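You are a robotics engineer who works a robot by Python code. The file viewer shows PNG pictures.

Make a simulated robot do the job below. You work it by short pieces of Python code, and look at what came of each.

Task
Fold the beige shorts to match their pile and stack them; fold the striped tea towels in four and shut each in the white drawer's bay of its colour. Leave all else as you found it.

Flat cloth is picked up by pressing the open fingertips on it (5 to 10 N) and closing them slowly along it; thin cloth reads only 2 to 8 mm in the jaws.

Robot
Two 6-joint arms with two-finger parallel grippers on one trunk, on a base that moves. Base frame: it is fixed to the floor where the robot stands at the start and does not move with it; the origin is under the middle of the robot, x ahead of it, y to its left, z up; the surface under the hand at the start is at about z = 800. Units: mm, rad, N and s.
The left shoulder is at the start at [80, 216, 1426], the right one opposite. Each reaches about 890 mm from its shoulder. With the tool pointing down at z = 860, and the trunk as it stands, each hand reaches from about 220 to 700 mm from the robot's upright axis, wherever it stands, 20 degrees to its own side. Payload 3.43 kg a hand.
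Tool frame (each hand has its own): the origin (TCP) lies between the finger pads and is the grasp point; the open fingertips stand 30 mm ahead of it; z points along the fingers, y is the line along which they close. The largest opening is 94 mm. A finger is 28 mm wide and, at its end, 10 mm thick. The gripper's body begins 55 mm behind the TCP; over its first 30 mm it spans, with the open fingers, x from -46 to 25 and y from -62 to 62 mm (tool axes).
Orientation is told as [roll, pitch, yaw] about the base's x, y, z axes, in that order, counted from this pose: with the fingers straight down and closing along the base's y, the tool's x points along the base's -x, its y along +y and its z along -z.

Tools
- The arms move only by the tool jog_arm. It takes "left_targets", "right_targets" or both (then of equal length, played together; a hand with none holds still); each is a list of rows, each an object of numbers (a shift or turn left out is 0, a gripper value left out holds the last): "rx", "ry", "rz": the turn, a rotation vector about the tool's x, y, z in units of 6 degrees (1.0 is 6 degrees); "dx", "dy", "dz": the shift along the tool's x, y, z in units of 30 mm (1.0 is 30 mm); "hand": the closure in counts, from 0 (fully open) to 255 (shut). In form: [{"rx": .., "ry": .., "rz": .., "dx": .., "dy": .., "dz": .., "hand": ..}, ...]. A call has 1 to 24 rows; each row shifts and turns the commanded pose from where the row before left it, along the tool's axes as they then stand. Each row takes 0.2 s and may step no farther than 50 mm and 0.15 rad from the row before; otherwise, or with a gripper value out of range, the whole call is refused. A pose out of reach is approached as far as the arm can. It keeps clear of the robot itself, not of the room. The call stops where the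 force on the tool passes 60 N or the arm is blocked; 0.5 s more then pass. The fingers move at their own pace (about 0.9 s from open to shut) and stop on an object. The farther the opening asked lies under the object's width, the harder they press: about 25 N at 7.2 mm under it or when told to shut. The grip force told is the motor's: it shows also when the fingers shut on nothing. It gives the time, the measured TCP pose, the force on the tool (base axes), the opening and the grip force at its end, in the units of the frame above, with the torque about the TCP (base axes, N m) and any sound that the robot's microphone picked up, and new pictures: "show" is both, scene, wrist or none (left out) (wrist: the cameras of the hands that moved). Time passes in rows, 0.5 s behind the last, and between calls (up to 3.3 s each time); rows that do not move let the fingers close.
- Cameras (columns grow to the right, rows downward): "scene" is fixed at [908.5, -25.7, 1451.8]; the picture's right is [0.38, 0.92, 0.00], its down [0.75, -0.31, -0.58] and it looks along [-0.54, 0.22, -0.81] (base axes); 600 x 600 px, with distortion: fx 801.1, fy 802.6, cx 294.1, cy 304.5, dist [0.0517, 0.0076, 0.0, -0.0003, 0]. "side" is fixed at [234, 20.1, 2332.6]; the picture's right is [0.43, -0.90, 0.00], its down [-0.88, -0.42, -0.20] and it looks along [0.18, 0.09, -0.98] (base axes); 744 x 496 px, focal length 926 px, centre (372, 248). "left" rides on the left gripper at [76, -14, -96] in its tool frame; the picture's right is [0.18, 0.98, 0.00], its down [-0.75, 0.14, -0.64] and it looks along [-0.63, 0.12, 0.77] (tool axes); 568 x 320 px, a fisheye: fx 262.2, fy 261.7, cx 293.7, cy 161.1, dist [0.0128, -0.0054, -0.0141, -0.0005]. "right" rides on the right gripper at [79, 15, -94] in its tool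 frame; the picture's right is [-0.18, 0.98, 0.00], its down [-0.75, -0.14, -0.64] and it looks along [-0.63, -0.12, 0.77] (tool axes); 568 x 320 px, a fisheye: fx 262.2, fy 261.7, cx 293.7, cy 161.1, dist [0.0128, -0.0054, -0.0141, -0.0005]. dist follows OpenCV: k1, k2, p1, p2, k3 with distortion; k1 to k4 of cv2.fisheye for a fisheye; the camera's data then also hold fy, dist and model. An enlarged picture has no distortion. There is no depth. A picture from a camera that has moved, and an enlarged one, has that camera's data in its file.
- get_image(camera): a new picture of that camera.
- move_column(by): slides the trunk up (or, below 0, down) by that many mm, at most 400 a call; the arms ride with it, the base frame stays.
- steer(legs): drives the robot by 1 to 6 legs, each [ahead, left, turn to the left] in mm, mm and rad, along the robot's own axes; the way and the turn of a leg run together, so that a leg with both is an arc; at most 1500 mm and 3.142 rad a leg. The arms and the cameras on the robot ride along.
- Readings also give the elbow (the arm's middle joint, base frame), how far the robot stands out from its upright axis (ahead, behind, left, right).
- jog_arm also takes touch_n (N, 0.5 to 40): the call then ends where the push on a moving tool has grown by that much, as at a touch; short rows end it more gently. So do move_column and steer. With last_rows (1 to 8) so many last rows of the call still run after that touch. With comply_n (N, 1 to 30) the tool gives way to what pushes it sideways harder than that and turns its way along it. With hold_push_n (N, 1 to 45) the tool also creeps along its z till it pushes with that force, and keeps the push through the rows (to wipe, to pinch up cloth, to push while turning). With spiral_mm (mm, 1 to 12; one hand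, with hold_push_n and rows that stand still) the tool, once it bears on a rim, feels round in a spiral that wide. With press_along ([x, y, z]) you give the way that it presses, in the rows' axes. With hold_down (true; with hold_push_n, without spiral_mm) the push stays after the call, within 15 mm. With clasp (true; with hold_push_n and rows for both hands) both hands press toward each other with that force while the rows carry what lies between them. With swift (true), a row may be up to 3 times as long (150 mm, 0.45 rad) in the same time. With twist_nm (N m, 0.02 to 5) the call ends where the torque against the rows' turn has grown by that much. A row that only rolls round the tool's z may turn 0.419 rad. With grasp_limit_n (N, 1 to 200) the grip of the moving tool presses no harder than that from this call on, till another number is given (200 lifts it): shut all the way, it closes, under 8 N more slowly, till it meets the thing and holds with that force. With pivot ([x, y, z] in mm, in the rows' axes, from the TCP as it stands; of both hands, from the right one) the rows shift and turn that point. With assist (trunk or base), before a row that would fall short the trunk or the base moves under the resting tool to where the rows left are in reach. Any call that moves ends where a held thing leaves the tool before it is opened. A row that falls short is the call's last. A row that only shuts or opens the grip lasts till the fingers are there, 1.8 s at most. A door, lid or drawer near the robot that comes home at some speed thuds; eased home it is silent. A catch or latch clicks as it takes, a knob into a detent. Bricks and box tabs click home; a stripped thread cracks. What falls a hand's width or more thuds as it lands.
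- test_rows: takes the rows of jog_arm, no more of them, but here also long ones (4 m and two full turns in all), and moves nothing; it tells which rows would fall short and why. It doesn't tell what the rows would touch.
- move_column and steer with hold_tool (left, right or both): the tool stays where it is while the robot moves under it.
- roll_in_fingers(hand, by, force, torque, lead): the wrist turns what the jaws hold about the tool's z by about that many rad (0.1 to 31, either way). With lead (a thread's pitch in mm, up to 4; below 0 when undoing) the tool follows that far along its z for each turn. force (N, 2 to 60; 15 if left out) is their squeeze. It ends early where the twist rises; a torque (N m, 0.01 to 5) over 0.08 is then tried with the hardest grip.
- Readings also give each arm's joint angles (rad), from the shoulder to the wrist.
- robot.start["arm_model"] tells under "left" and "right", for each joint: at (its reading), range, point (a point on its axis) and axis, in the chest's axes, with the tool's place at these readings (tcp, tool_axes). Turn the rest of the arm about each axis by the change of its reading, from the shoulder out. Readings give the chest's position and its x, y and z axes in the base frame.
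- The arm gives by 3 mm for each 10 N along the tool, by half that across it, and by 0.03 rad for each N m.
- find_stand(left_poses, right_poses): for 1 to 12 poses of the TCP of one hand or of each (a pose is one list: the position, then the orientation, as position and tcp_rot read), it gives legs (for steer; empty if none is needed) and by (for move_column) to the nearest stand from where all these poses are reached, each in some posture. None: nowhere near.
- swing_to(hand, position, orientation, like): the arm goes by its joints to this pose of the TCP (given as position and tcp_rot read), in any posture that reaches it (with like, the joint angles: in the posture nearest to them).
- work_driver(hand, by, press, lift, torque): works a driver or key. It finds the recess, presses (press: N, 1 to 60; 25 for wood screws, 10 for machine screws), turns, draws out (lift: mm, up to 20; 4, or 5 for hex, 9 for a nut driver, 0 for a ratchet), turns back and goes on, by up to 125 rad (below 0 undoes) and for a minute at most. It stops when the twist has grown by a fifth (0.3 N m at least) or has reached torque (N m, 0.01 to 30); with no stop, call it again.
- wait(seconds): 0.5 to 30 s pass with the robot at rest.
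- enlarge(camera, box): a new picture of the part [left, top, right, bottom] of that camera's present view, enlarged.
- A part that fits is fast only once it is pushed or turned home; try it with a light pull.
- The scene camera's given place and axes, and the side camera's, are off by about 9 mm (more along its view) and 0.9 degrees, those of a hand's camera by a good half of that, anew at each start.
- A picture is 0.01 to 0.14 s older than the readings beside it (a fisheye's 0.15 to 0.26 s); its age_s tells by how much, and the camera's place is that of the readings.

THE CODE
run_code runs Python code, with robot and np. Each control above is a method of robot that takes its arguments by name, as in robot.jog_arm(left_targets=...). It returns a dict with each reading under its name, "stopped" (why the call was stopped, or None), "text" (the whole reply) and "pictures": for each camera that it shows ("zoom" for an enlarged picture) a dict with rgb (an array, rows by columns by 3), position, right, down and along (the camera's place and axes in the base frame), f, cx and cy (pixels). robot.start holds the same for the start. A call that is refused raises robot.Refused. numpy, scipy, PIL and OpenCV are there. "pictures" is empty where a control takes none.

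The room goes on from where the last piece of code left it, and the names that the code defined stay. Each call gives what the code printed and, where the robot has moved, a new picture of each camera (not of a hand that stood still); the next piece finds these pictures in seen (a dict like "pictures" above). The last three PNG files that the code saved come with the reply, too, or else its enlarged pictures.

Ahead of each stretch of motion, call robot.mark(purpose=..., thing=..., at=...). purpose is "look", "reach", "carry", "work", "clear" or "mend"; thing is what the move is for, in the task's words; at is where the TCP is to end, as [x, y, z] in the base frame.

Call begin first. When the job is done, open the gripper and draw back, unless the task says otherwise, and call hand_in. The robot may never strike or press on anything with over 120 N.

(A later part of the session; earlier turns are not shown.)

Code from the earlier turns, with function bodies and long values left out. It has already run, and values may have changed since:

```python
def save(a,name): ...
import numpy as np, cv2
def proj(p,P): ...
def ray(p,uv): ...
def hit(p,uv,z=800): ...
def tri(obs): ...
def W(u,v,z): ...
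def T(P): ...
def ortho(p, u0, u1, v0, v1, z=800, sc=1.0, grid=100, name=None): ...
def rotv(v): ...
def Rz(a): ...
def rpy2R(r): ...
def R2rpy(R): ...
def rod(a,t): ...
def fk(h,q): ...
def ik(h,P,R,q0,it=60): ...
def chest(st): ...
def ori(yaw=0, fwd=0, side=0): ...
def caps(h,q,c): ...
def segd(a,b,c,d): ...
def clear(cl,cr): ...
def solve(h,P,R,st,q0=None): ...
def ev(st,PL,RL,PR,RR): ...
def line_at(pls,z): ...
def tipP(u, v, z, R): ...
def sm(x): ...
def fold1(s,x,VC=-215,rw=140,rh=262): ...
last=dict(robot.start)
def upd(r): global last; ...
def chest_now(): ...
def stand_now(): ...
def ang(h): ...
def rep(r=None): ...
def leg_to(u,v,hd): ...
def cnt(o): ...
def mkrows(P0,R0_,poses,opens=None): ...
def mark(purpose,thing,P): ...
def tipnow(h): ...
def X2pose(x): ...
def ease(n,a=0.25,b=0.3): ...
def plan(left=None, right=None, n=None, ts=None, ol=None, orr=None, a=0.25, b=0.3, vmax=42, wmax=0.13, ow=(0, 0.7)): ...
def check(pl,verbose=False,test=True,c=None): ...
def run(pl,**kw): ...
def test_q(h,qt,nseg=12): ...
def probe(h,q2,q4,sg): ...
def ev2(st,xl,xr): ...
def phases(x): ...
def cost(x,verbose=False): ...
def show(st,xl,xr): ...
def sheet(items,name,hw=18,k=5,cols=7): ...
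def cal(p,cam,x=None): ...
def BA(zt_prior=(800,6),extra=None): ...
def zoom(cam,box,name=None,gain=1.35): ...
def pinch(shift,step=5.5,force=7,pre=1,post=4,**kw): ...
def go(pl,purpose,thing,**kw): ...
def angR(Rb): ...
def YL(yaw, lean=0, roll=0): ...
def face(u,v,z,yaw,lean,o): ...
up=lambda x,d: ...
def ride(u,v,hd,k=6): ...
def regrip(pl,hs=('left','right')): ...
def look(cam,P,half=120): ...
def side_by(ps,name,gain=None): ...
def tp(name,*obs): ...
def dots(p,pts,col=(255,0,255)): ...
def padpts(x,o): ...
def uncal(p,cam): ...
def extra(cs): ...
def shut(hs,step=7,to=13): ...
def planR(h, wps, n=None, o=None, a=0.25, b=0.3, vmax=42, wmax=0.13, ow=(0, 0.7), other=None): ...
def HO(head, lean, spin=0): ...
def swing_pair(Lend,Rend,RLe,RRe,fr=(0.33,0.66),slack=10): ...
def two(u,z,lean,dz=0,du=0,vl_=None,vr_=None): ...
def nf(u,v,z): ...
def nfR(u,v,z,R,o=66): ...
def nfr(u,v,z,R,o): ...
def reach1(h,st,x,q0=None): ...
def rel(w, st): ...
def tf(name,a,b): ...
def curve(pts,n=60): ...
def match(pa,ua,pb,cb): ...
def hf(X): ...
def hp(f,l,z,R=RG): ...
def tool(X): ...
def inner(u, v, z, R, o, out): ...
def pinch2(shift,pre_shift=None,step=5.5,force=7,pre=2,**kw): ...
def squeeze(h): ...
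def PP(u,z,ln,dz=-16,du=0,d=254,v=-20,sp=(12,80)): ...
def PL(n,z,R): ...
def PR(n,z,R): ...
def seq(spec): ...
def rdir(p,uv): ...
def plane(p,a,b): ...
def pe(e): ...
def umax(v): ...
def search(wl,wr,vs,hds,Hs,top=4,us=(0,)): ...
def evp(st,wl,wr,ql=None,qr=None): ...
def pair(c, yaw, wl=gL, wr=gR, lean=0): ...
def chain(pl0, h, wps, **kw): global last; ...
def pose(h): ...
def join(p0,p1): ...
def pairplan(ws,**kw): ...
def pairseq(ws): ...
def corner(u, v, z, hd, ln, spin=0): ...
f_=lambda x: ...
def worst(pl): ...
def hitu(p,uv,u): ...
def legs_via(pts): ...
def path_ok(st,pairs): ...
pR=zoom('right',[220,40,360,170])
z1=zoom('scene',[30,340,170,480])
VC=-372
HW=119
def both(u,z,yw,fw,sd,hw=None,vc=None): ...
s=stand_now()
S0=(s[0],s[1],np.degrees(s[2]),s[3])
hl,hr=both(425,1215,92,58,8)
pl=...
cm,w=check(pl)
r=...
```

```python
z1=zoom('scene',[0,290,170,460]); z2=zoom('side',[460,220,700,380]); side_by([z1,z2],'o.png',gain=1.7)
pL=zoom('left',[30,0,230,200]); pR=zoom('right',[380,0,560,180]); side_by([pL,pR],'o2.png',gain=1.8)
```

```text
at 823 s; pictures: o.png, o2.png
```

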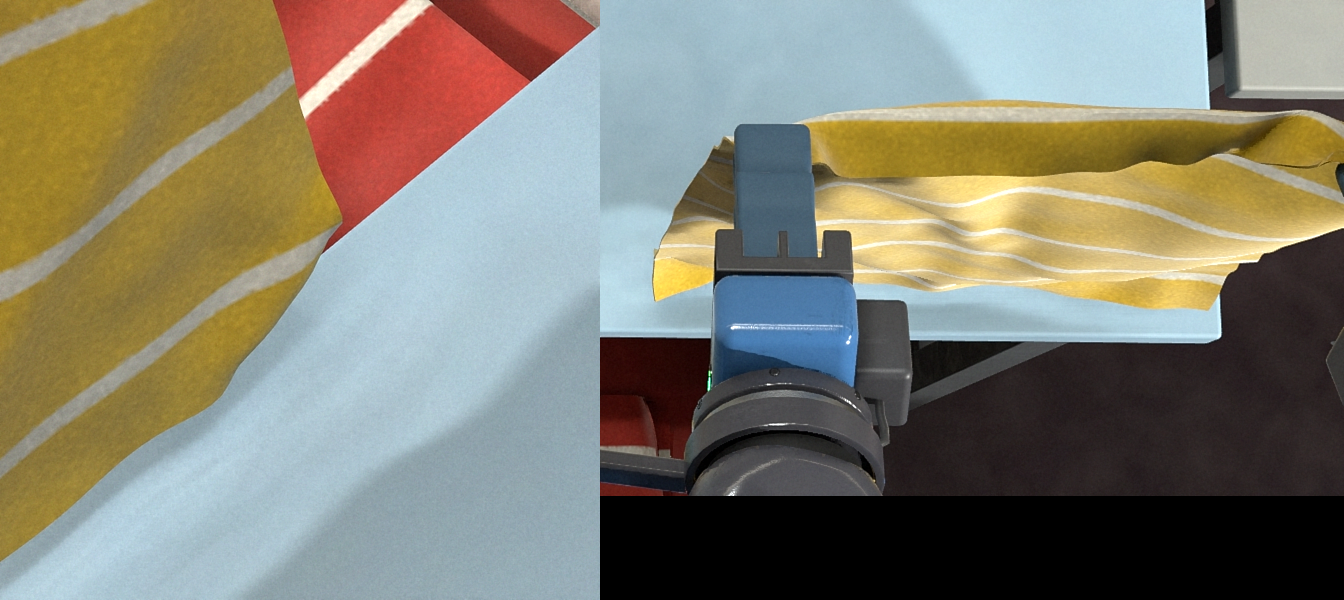

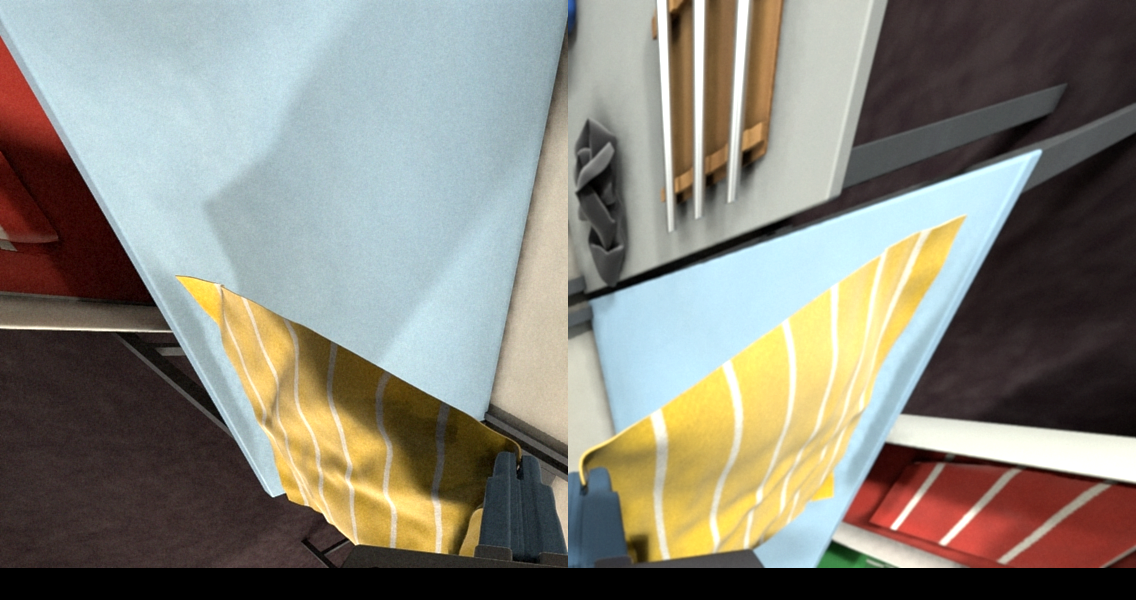

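```python
tp('BL',(z2,(55,301)),(pL,(176,276)),(pR,(265,496)))
tp('BR',(z2,(608,310)),(pR,(397,216)))
def planB(ws,**kw):
    ps=[both(*w) for w in ws]
    return planR('left',[p[0] for p in ps],other=('right',[p[1] for p in ps],kw.pop('o2',None)),**kw)
pl=planB([(428,1192,92,56,8),(470,1160,92,52,8),(560,1068,95,38,8),(648,980,98,25,8)],n=18,a=0.25,b=0.35)
check(pl)
```

```text
BL [ 412.8 -253.2  831.6] [3.0, 2.6, 5.5]
BR [ 408.7 -535.6  852.5] [3.1, 3.1]
rows 18 step 25 turn 0.05 clear 153
  left {'err': 0.04, 'marg': 0.16, 'elbow': 1.14, 'wrist': 1.43, 'wallv': 551.14, 'wallu': 332.28, 'lowarm': 993.93, 'dq': 0.11} [-0.25, 0.74, 0.0, 1.14, -0.05, -1.43, -1.29]
  right {'err': 0.02, 'marg': 0.08, 'elbow': 0.98, 'wrist': 1.39, 'wallv': 978.16, 'wallu': 332.24, 'lowarm': 987.06, 'dq': 0.13} [0.02, 0.82, 0.0, 0.98, 0.2, -1.39, -1.83]
  test: every row is in reach
at 823 s; pictures: scene, side
```

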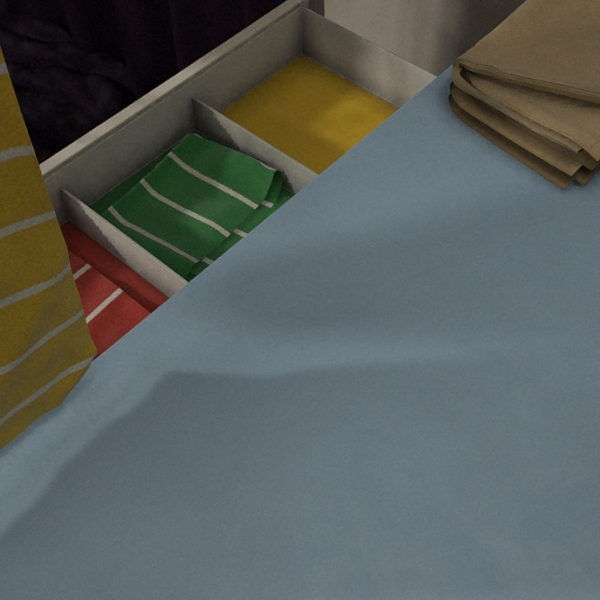

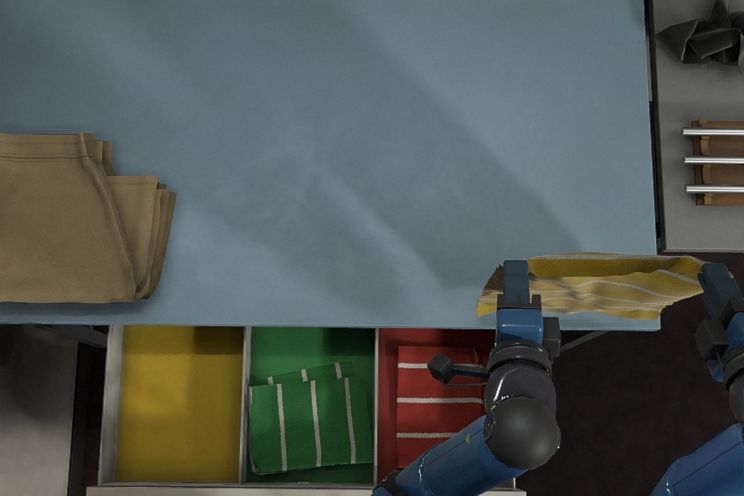

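```python
def planB(ws,**kw):
    # w=(u,z,yaw,fwd,side,du,dz): the right hand is offset by du,dz against the left
    L=[];R_=[]
    for w in ws:
        a,b=both(*w[:5]); du,dz=w[5:7]
        L.append((a[0]-du/2,a[1],a[2]-dz/2,a[3])); R_.append((b[0]+du/2,b[1],b[2]+dz/2,b[3]))
    return planR('left',L,other=('right',R_,kw.pop('o2',None)),**kw)
pl=planB([(428,1200,92,56,8,0,-15),(440,1175,92,54,8,0,-16),(480,1146,92,50,8,0,-16),(560,1066,95,38,8,0,-16),(648,978,98,25,8,0,-16)],n=20,a=0.3,b=0.35)
r=go(pl,'mend','yellow striped tea towel',at='left')
ps=look('side',W(520,-372,802),200)
ortho(ps,370,700,-570,-170,z=802,sc=2.2,grid=50,name='y1.png');
```

```text
rows 20 step 23 turn 0.04 clear 153
  left {'err': 0.03, 'marg': 0.14, 'elbow': 1.15, 'wrist': 1.44, 'wallv': 551.14, 'wallu': 332.27, 'lowarm': 996.8, 'dq': 0.1} [-0.25, 0.74, 0.0, 1.15, -0.05, -1.44, -1.29]
  right {'err': 0.05, 'marg': 0.08, 'elbow': 0.96, 'wrist': 1.36, 'wallv': 978.16, 'wallu': 332.29, 'lowarm': 984.11, 'dq': 0.12} [0.02, 0.82, 0.0, 0.96, 0.2, -1.36, -1.84]
stopped: None
t 827.4 stand u -101 v -200 hd -8.1 H 1372
left tip [ 649.  -253.6  986.2] ang [-98.2  25.   -8. ] F [0.  1.4 0.2] open 2.2 grip 17.8 q [-0.255, 0.747, 0.0, 1.147, -0.047, -1.438, -1.292]
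right tip [ 648.3 -491.1  970.6] ang [98.  25.3  8.2] F [-3.3 -1.1  1.9] open 2.9 grip 24.9 q [0.017, 0.817, 0.0, 0.963, 0.201, -1.365, -1.838]
at 828 s; pictures: scene, right, left, side, y1.png
```

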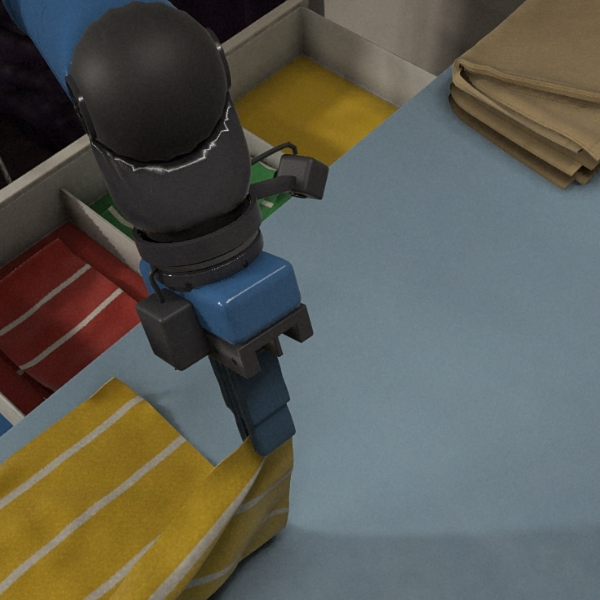

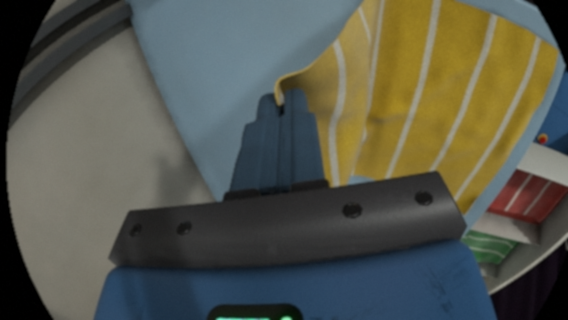

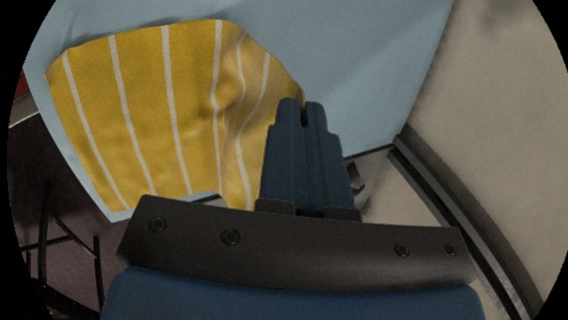

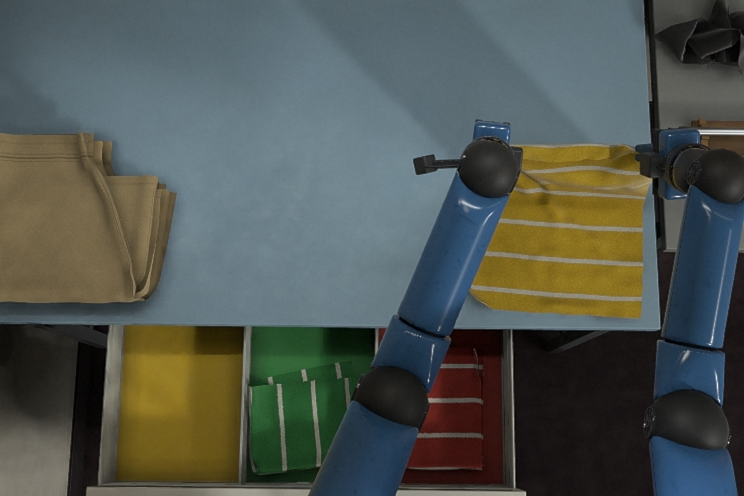

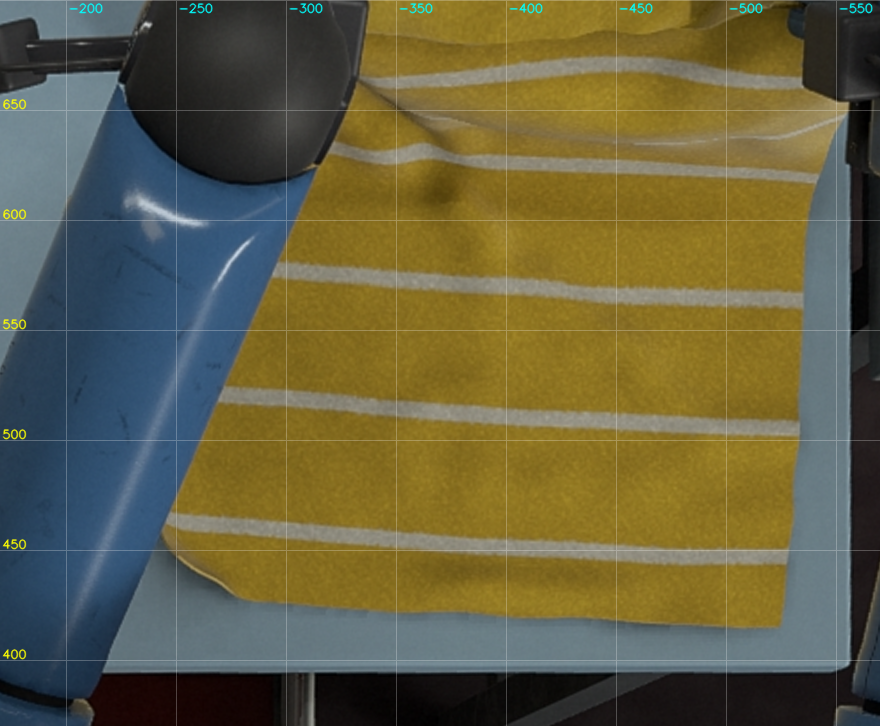

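```python
z1=zoom('scene',[70,345,170,445]); pL=zoom('left',[20,30,110,120]); side_by([z1,pL],'o.png',gain=1.8)
```

```text
at 828 s; pictures: o.png
```

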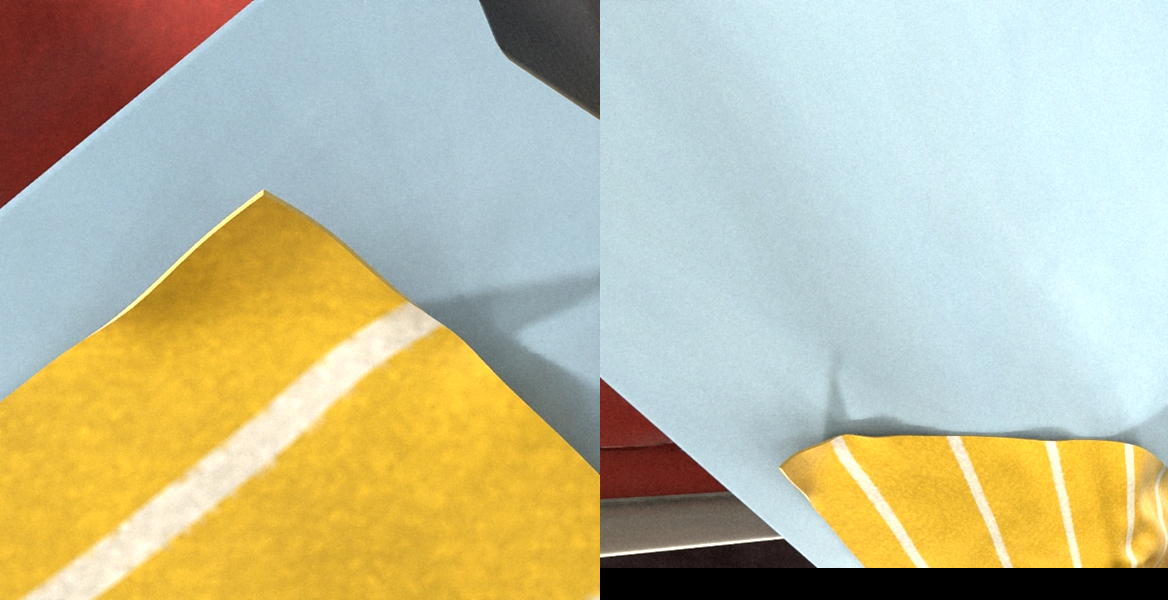

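```python
VC=-376
pl=planB([(580,965,108,16,6,0,-12),(505,908,118,8,3,0,-8),(464,848,127,2,1,-1,-2),(453,816,131,0,0,-2,0)],n=16,a=0.3,b=0.4)
r=go(pl,'work','yellow striped tea towel',at='left')
pL=zoom('left',[150,0,430,230]); pR=zoom('right',[140,0,420,230]); side_by([pL,pR],'o.png',gain=1.7)
z1=zoom('scene',[40,330,310,600],'o2.png',gain=1.6)
```

```text
rows 16 step 24 turn 0.07 clear 100
  left {'err': 0.02, 'marg': 0.26, 'elbow': 1.16, 'wrist': 1.45, 'wallv': 551.18, 'wallu': 333.98, 'lowarm': 884.0, 'dq': 0.06} [-0.39, 0.47, 0.0, 1.18, 0.0, -1.64, -1.76]
  right {'err': 0.02, 'marg': 0.27, 'elbow': 0.98, 'wrist': 1.38, 'wallv': 978.2, 'wallu': 335.18, 'lowarm': 884.0, 'dq': 0.07} [-0.0, 0.45, 0.0, 1.21, -0.0, -1.65, -2.42]
stopped: None
t 831.2 stand u -101 v -200 hd -8.1 H 1372
left tip [ 453.8 -257.   815.5] ang [-130.7    0.3   -0.1] F [-0.1  1.3  1.2] open 2.4 grip 17.1 q [-0.386, 0.463, 0.0, 1.183, 0.0, -1.639, -1.756]
right tip [ 450.7 -496.   816.7] ang [130.9  -0.   -0.6] F [ 0.3 -2.1  0.9] open 2.9 grip 25.1 q [-0.005, 0.442, 0.0, 1.22, -0.01, -1.66, -2.423]
at 831 s; pictures: scene, right, left, side, o.png, o2.png
```

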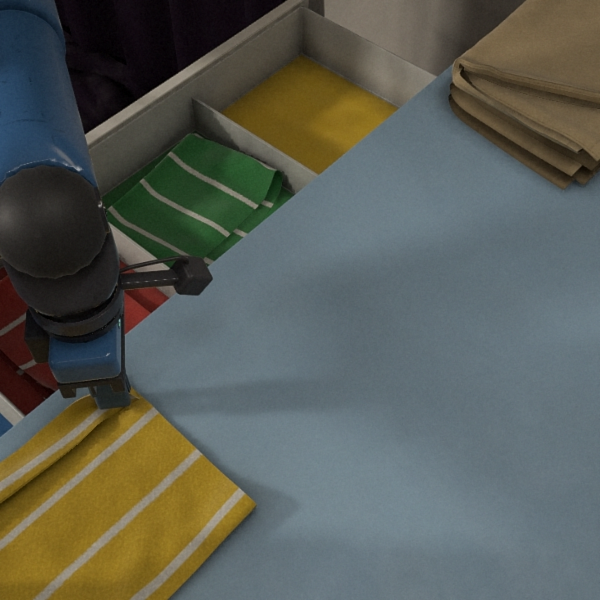

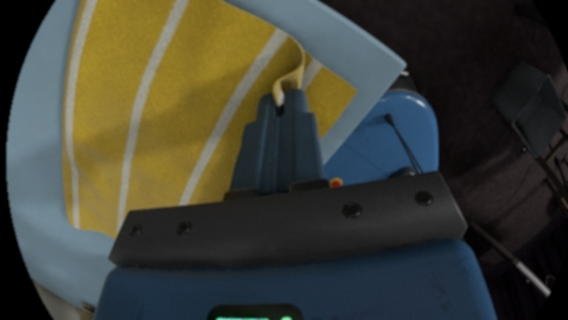

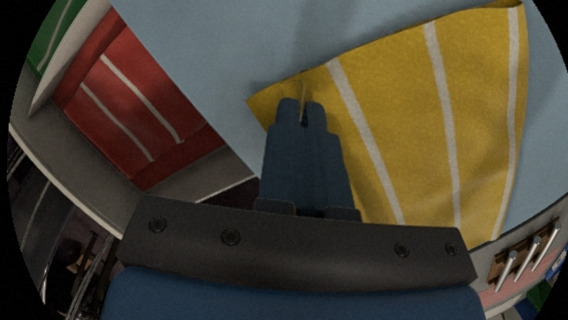

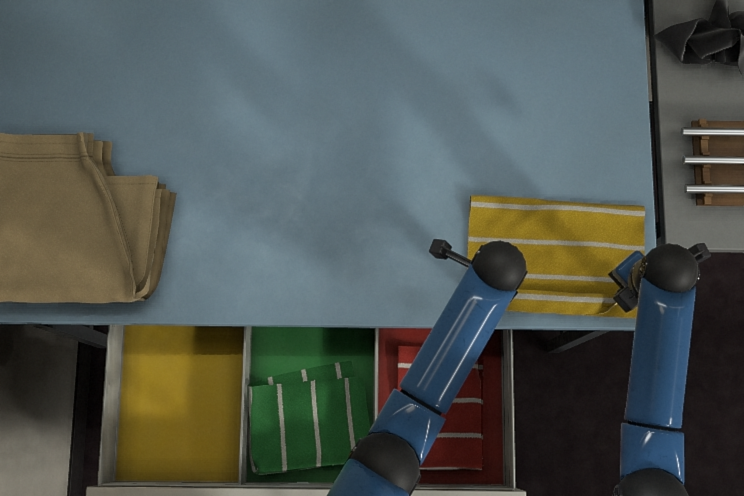

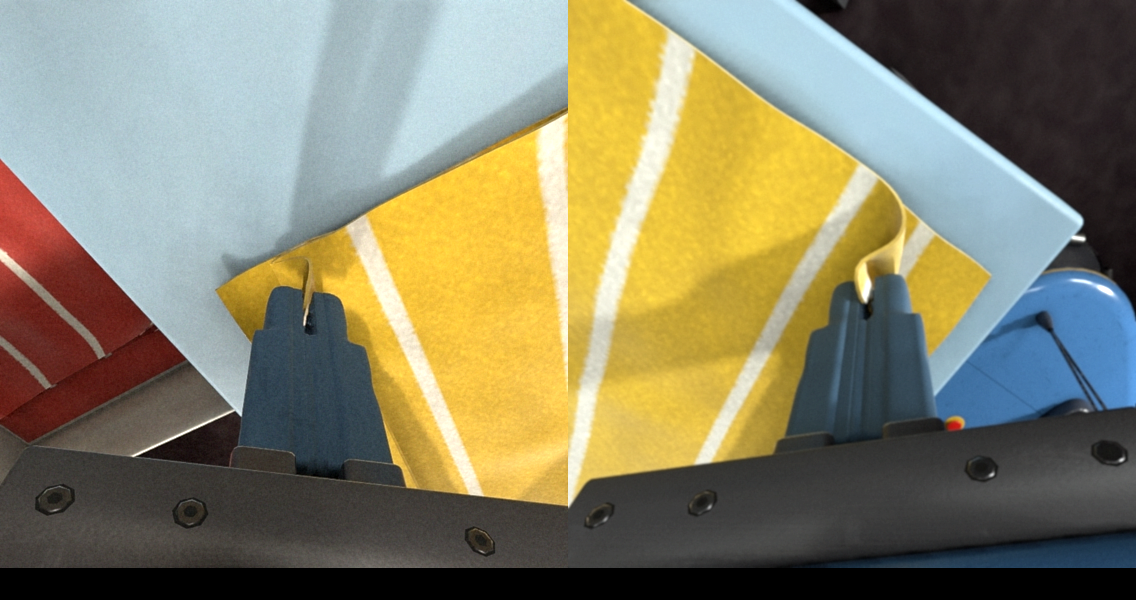

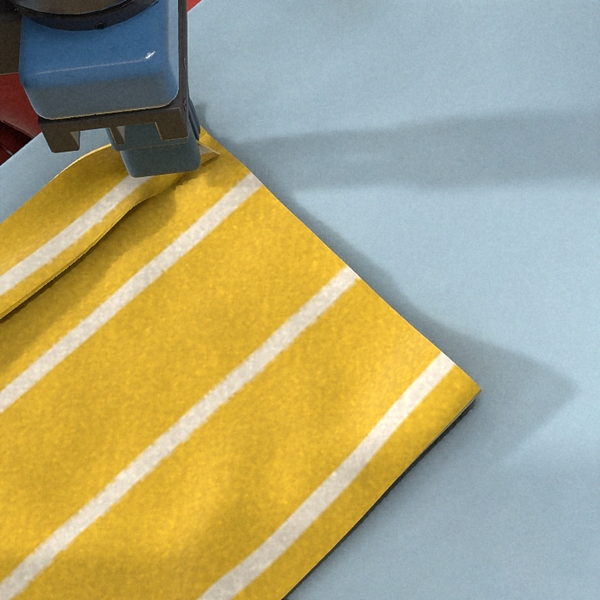

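```python
ps=look('side',W(520,-372,802),200)
i1=ortho(ps,390,660,-570,-190,z=804,sc=2.2,grid=50)
pS=cal(robot.get_image(camera='scene')['pictures']['scene'],'scene')
pLf=cal(robot.get_image(camera='left')['pictures']['left'],'left'); pRf=cal(robot.get_image(camera='right')['pictures']['right'],'right')
i2=ortho(pLf,390,660,-380,-190,z=803,sc=2.2,grid=50); i3=ortho(pRf,390,660,-570,-380,z=803,sc=2.2,grid=50)
save(np.clip(np.vstack([i1,np.hstack([i2,i3])[:,:i1.shape[1]]])*1.3,0,255),'o.png')
```

```text
at 831 s; pictures: o.png
```

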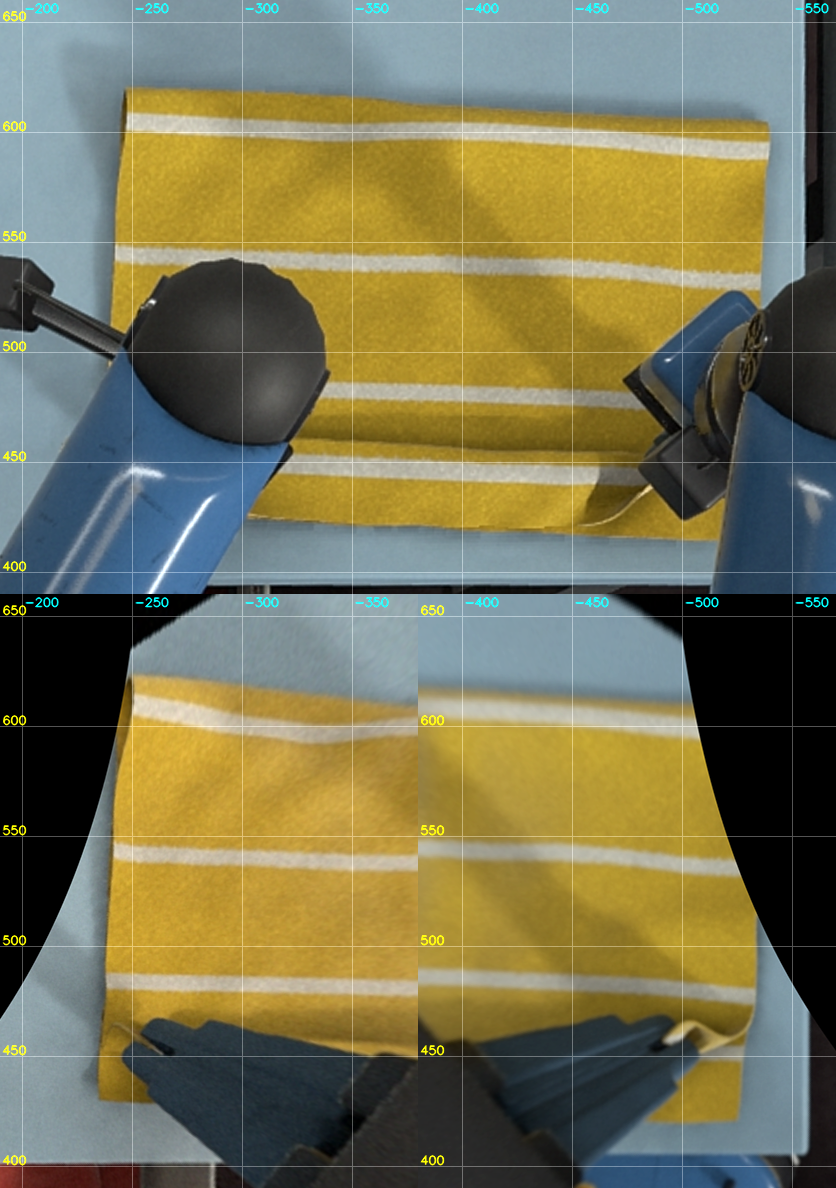

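```python
pl=planB([(480,858,126,4,2,-2,-2),(555,935,112,14,5,0,-9),(615,985,103,22,7,0,-13),(656,970,99,25,8,0,-15)],n=12,a=0.25,b=0.3)
r=go(pl,'mend','yellow striped tea towel',at='left')
pl=planB([(603,958,105,18,6,0,-12),(542,895,116,9,3,-1,-8),(485,838,126,2,1,-2,-2),(455,816,131,0,0,-2,0)],n=15,a=0.3,b=0.4)
r=go(pl,'work','yellow striped tea towel',at='left')
def three(u0=390,u1=660):
    ps=look('side',W(520,-372,802),200)
    i1=ortho(ps,u0,u1,-570,-190,z=804,sc=2.2,grid=50)
    pLf=cal(robot.get_image(camera='left')['pictures']['left'],'left'); pRf=cal(robot.get_image(camera='right')['pictures']['right'],'right')
    i2=ortho(pLf,u0,u1,-380,-190,z=803,sc=2.2,grid=50); i3=ortho(pRf,u0,u1,-570,-380,z=803,sc=2.2,grid=50)
    save(np.clip(np.vstack([i1,np.hstack([i2,i3])[:,:i1.shape[1]]])*1.3,0,255),'o.png')
three()
```

```text
rows 12 step 32 turn 0.09 clear 102
  left {'err': 0.0, 'marg': 0.31, 'elbow': 1.08, 'wrist': 1.39, 'wallv': 551.14, 'wallu': 324.45, 'lowarm': 889.58, 'dq': 0.09} [-0.25, 0.77, 0.0, 1.08, -0.05, -1.39, -1.3]
  right {'err': 0.04, 'marg': 0.31, 'elbow': 0.87, 'wrist': 1.31, 'wallv': 978.16, 'wallu': 324.45, 'lowarm': 890.66, 'dq': 0.12} [0.02, 0.85, 0.0, 0.87, 0.2, -1.31, -1.87]
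stopped: None
t 834.1 stand u -101 v -200 hd -8.1 H 1372
left tip [ 656.9 -258.3  976.2] ang [-99.2  24.9  -8.1] F [1.1 2.3 0.3] open 2.4 grip 16.9 q [-0.257, 0.775, 0.0, 1.065, -0.047, -1.386, -1.304]
right tip [ 656.7 -495.3  962.1] ang [99.  25.   8.4] F [-5.   1.2  0.6] open 2.9 grip 24.4 q [0.024, 0.857, 0.0, 0.862, 0.209, -1.309, -1.871]
rows 15 step 24 turn 0.07 clear 100
  left {'err': 0.02, 'marg': 0.37, 'elbow': 1.08, 'wrist': 1.4, 'wallv': 551.14, 'wallu': 326.87, 'lowarm': 884.0, 'dq': 0.06} [-0.38, 0.47, 0.0, 1.17, -0.0, -1.64, -1.76]
  right {'err': 0.03, 'marg': 0.36, 'elbow': 0.88, 'wrist': 1.33, 'wallv': 978.16, 'wallu': 327.17, 'lowarm': 884.01, 'dq': 0.07} [-0.0, 0.45, 0.0, 1.2, -0.0, -1.65, -2.42]
stopped: None
t 837.5 stand u -101 v -200 hd -8.1 H 1372
left tip [ 455.  -256.8  816.9] ang [-131.    -0.1    0.3] F [1.3 1.1 0.8] open 2.4 grip 17.4 q [-0.386, 0.473, 0.0, 1.169, -0.002, -1.648, -1.759]
right tip [ 453.5 -495.7  816.2] ang [130.9  -0.4  -0. ] F [-0.9 -2.1  0.4] open 2.9 grip 25.3 q [-0.003, 0.454, 0.0, 1.196, -0.002, -1.656, -2.424]
at 838 s; pictures: scene, side, o.png
```

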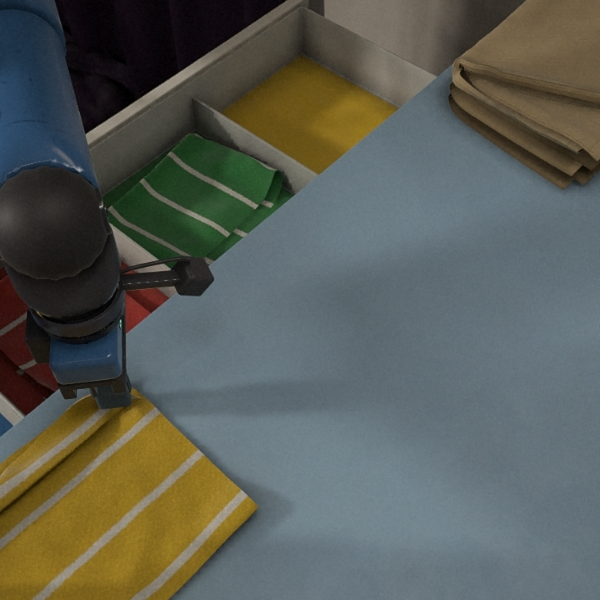

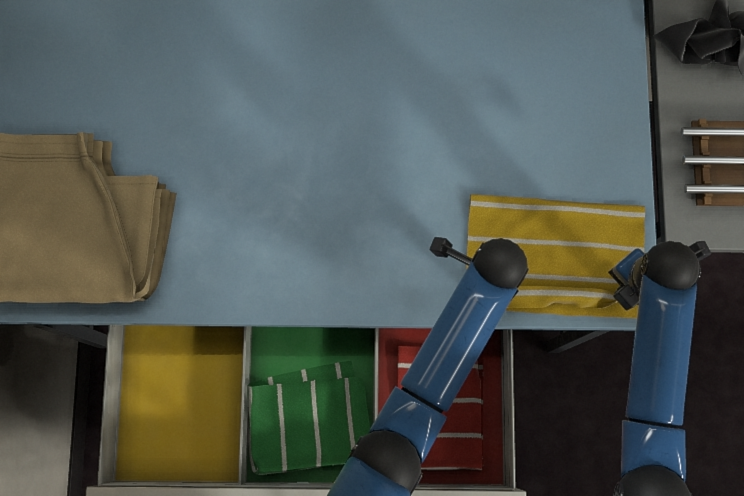

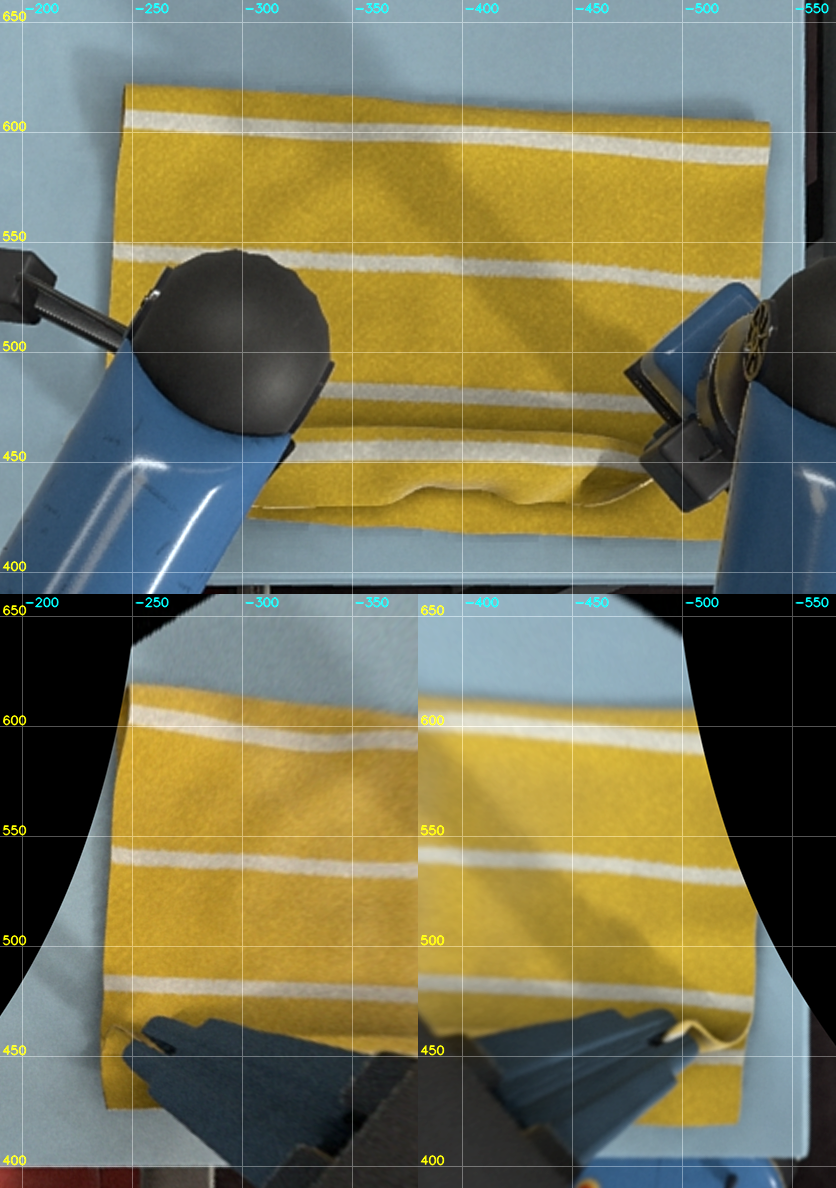

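```python
pl=planB([(480,856,126,4,2,-2,-2),(555,930,112,16,5,0,-9),(620,975,103,26,7,0,-13),(665,960,99,32,8,0,-15),(696,930,98,36,8,0,-15)],n=14,a=0.25,b=0.3)
r=go(pl,'mend','yellow striped tea towel',at='left')
if r:
  pl=planB([(645,925,102,28,6,0,-12),(590,900,110,16,4,-1,-9),(535,855,120,6,2,-2,-4),(492,826,127,1,0,-2,0)],n=14,a=0.3,b=0.4)
  r=go(pl,'work','yellow striped tea towel',at='left')
  three(400,680)
```

```text
rows 14 step 30 turn 0.09 clear 102
  left {'err': 0.05, 'marg': 0.33, 'elbow': 0.89, 'wrist': 1.03, 'wallv': 551.15, 'wallu': 289.82, 'lowarm': 890.28, 'dq': 0.14} [-0.26, 0.76, 0.0, 0.89, -0.15, -1.03, -1.23]
  right {'err': 0.04, 'marg': 0.32, 'elbow': 0.61, 'wrist': 0.9, 'wallv': 978.17, 'wallu': 289.82, 'lowarm': 889.52, 'dq': 0.16} [0.02, 0.89, 0.0, 0.61, 0.26, -0.9, -1.92]
stopped: None
t 840.8 stand u -101 v -200 hd -8.1 H 1372
left tip [ 696.4 -257.1  937.3] ang [-98.4  36.   -8.3] F [-0.1  3.5  0.7] open 2.2 grip 17.0 q [-0.258, 0.763, 0.0, 0.894, -0.141, -1.026, -1.236]
right tip [ 696.2 -494.2  923.5] ang [98.5 36.1  8.1] F [-3.5  0.3 -0.9] open 2.9 grip 25.2 q [0.016, 0.88, 0.0, 0.627, 0.262, -0.908, -1.927]
rows 14 step 22 turn 0.08 clear 103
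  left {'err': 0.01, 'marg': 0.42, 'elbow': 0.92, 'wrist': 1.05, 'wallv': 550.96, 'wallu': 294.43, 'lowarm': 893.42, 'dq': 0.09} [-0.35, 0.57, 0.0, 1.03, -0.01, -1.59, -1.72]
  right {'err': 0.02, 'marg': 0.42, 'elbow': 0.66, 'wrist': 0.94, 'wallv': 977.98, 'wallu': 294.62, 'lowarm': 893.42, 'dq': 0.11} [-0.01, 0.56, 0.0, 1.04, 0.0, -1.59, -2.35]
stopped: None
t 843.9 stand u -101 v -200 hd -8.1 H 1372
left tip [ 493.  -257.8  826.9] ang [-126.7    0.9   -0.2] F [-0.8  0.7 -0.3] open 2.4 grip 17.0 q [-0.354, 0.572, 0.0, 1.035, -0.005, -1.592, -1.716]
right tip [ 491.3 -494.7  825.8] ang [126.6   1.1   0. ] F [-0.4  0.1 -0.6] open 2.9 grip 25.1 q [-0.012, 0.562, 0.0, 1.047, 0.002, -1.592, -2.339]
at 844 s; pictures: scene, right, left, side, o.png
```

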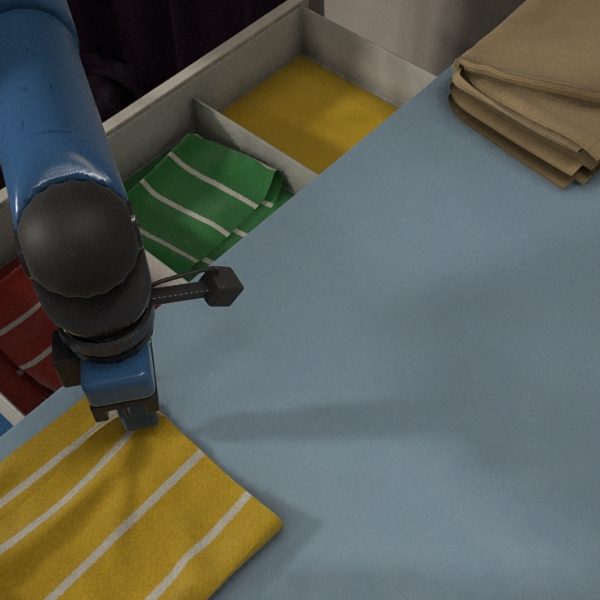

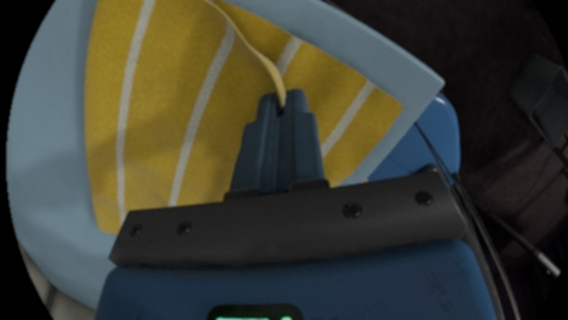

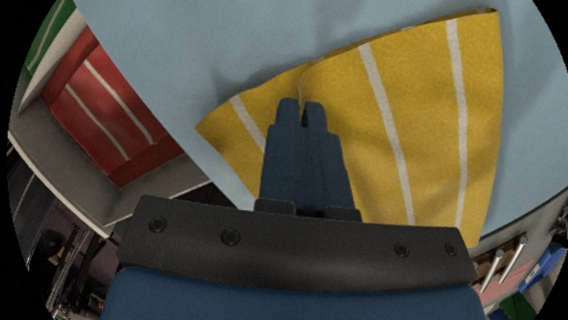

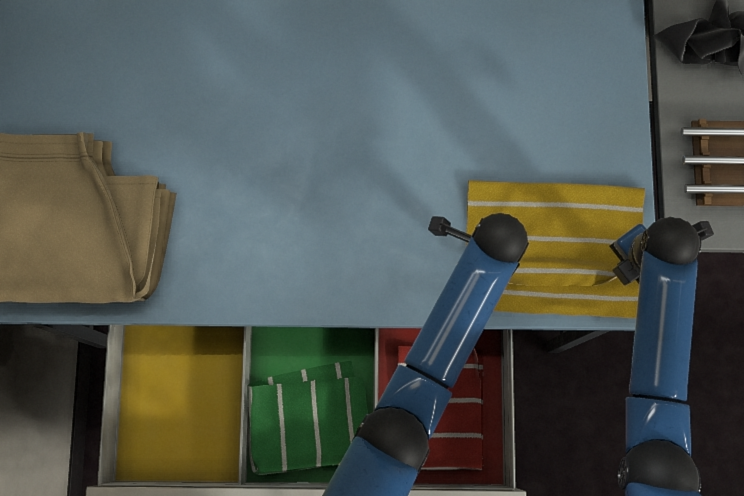

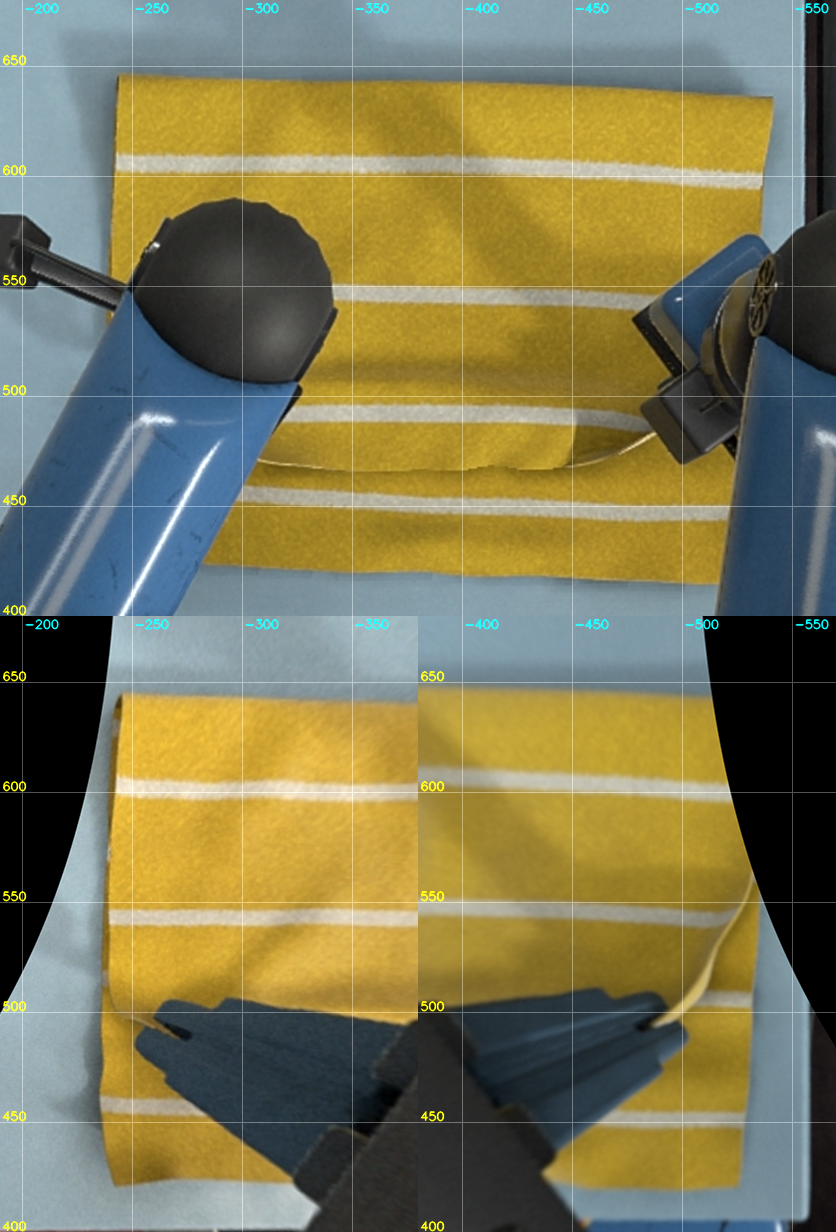

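```python
pl=planB([(476,822,129,0,0,-2,0),(458,815,131,0,0,-3,0)],n=8,a=0.3,b=0.4)
r=go(pl,'work','yellow striped tea towel',at='left')
three(390,660)
```

```text
rows 8 step 6 turn 0.02 clear 100
  left {'err': 0.05, 'marg': 0.38, 'elbow': 1.04, 'wrist': 1.59, 'wallv': 551.19, 'wallu': 451.99, 'lowarm': 883.0, 'dq': 0.02} [-0.38, 0.48, 0.0, 1.15, -0.0, -1.63, -1.77]
  right {'err': 0.04, 'marg': 0.36, 'elbow': 1.05, 'wrist': 1.59, 'wallv': 978.2, 'wallu': 454.27, 'lowarm': 883.0, 'dq': 0.03} [-0.0, 0.46, 0.0, 1.18, -0.0, -1.64, -2.42]
stopped: None
t 845.8 stand u -101 v -201 hd -8.1 H 1372
left tip [ 459.5 -256.5  814.1] ang [-131.1    0.1    0.1] F [2.  2.6 0.4] open 2.4 grip 17.8 q [-0.38, 0.482, 0.0, 1.145, -0.002, -1.628, -1.768]
right tip [ 456.3 -494.6  814.7] ang [131.2  -0.2   0.2] F [ 0.1 -0.2 -0.6] open 2.9 grip 24.6 q [-0.003, 0.461, 0.0, 1.182, 0.002, -1.644, -2.424]
at 846 s; pictures: scene, right, left, side, o.png
```

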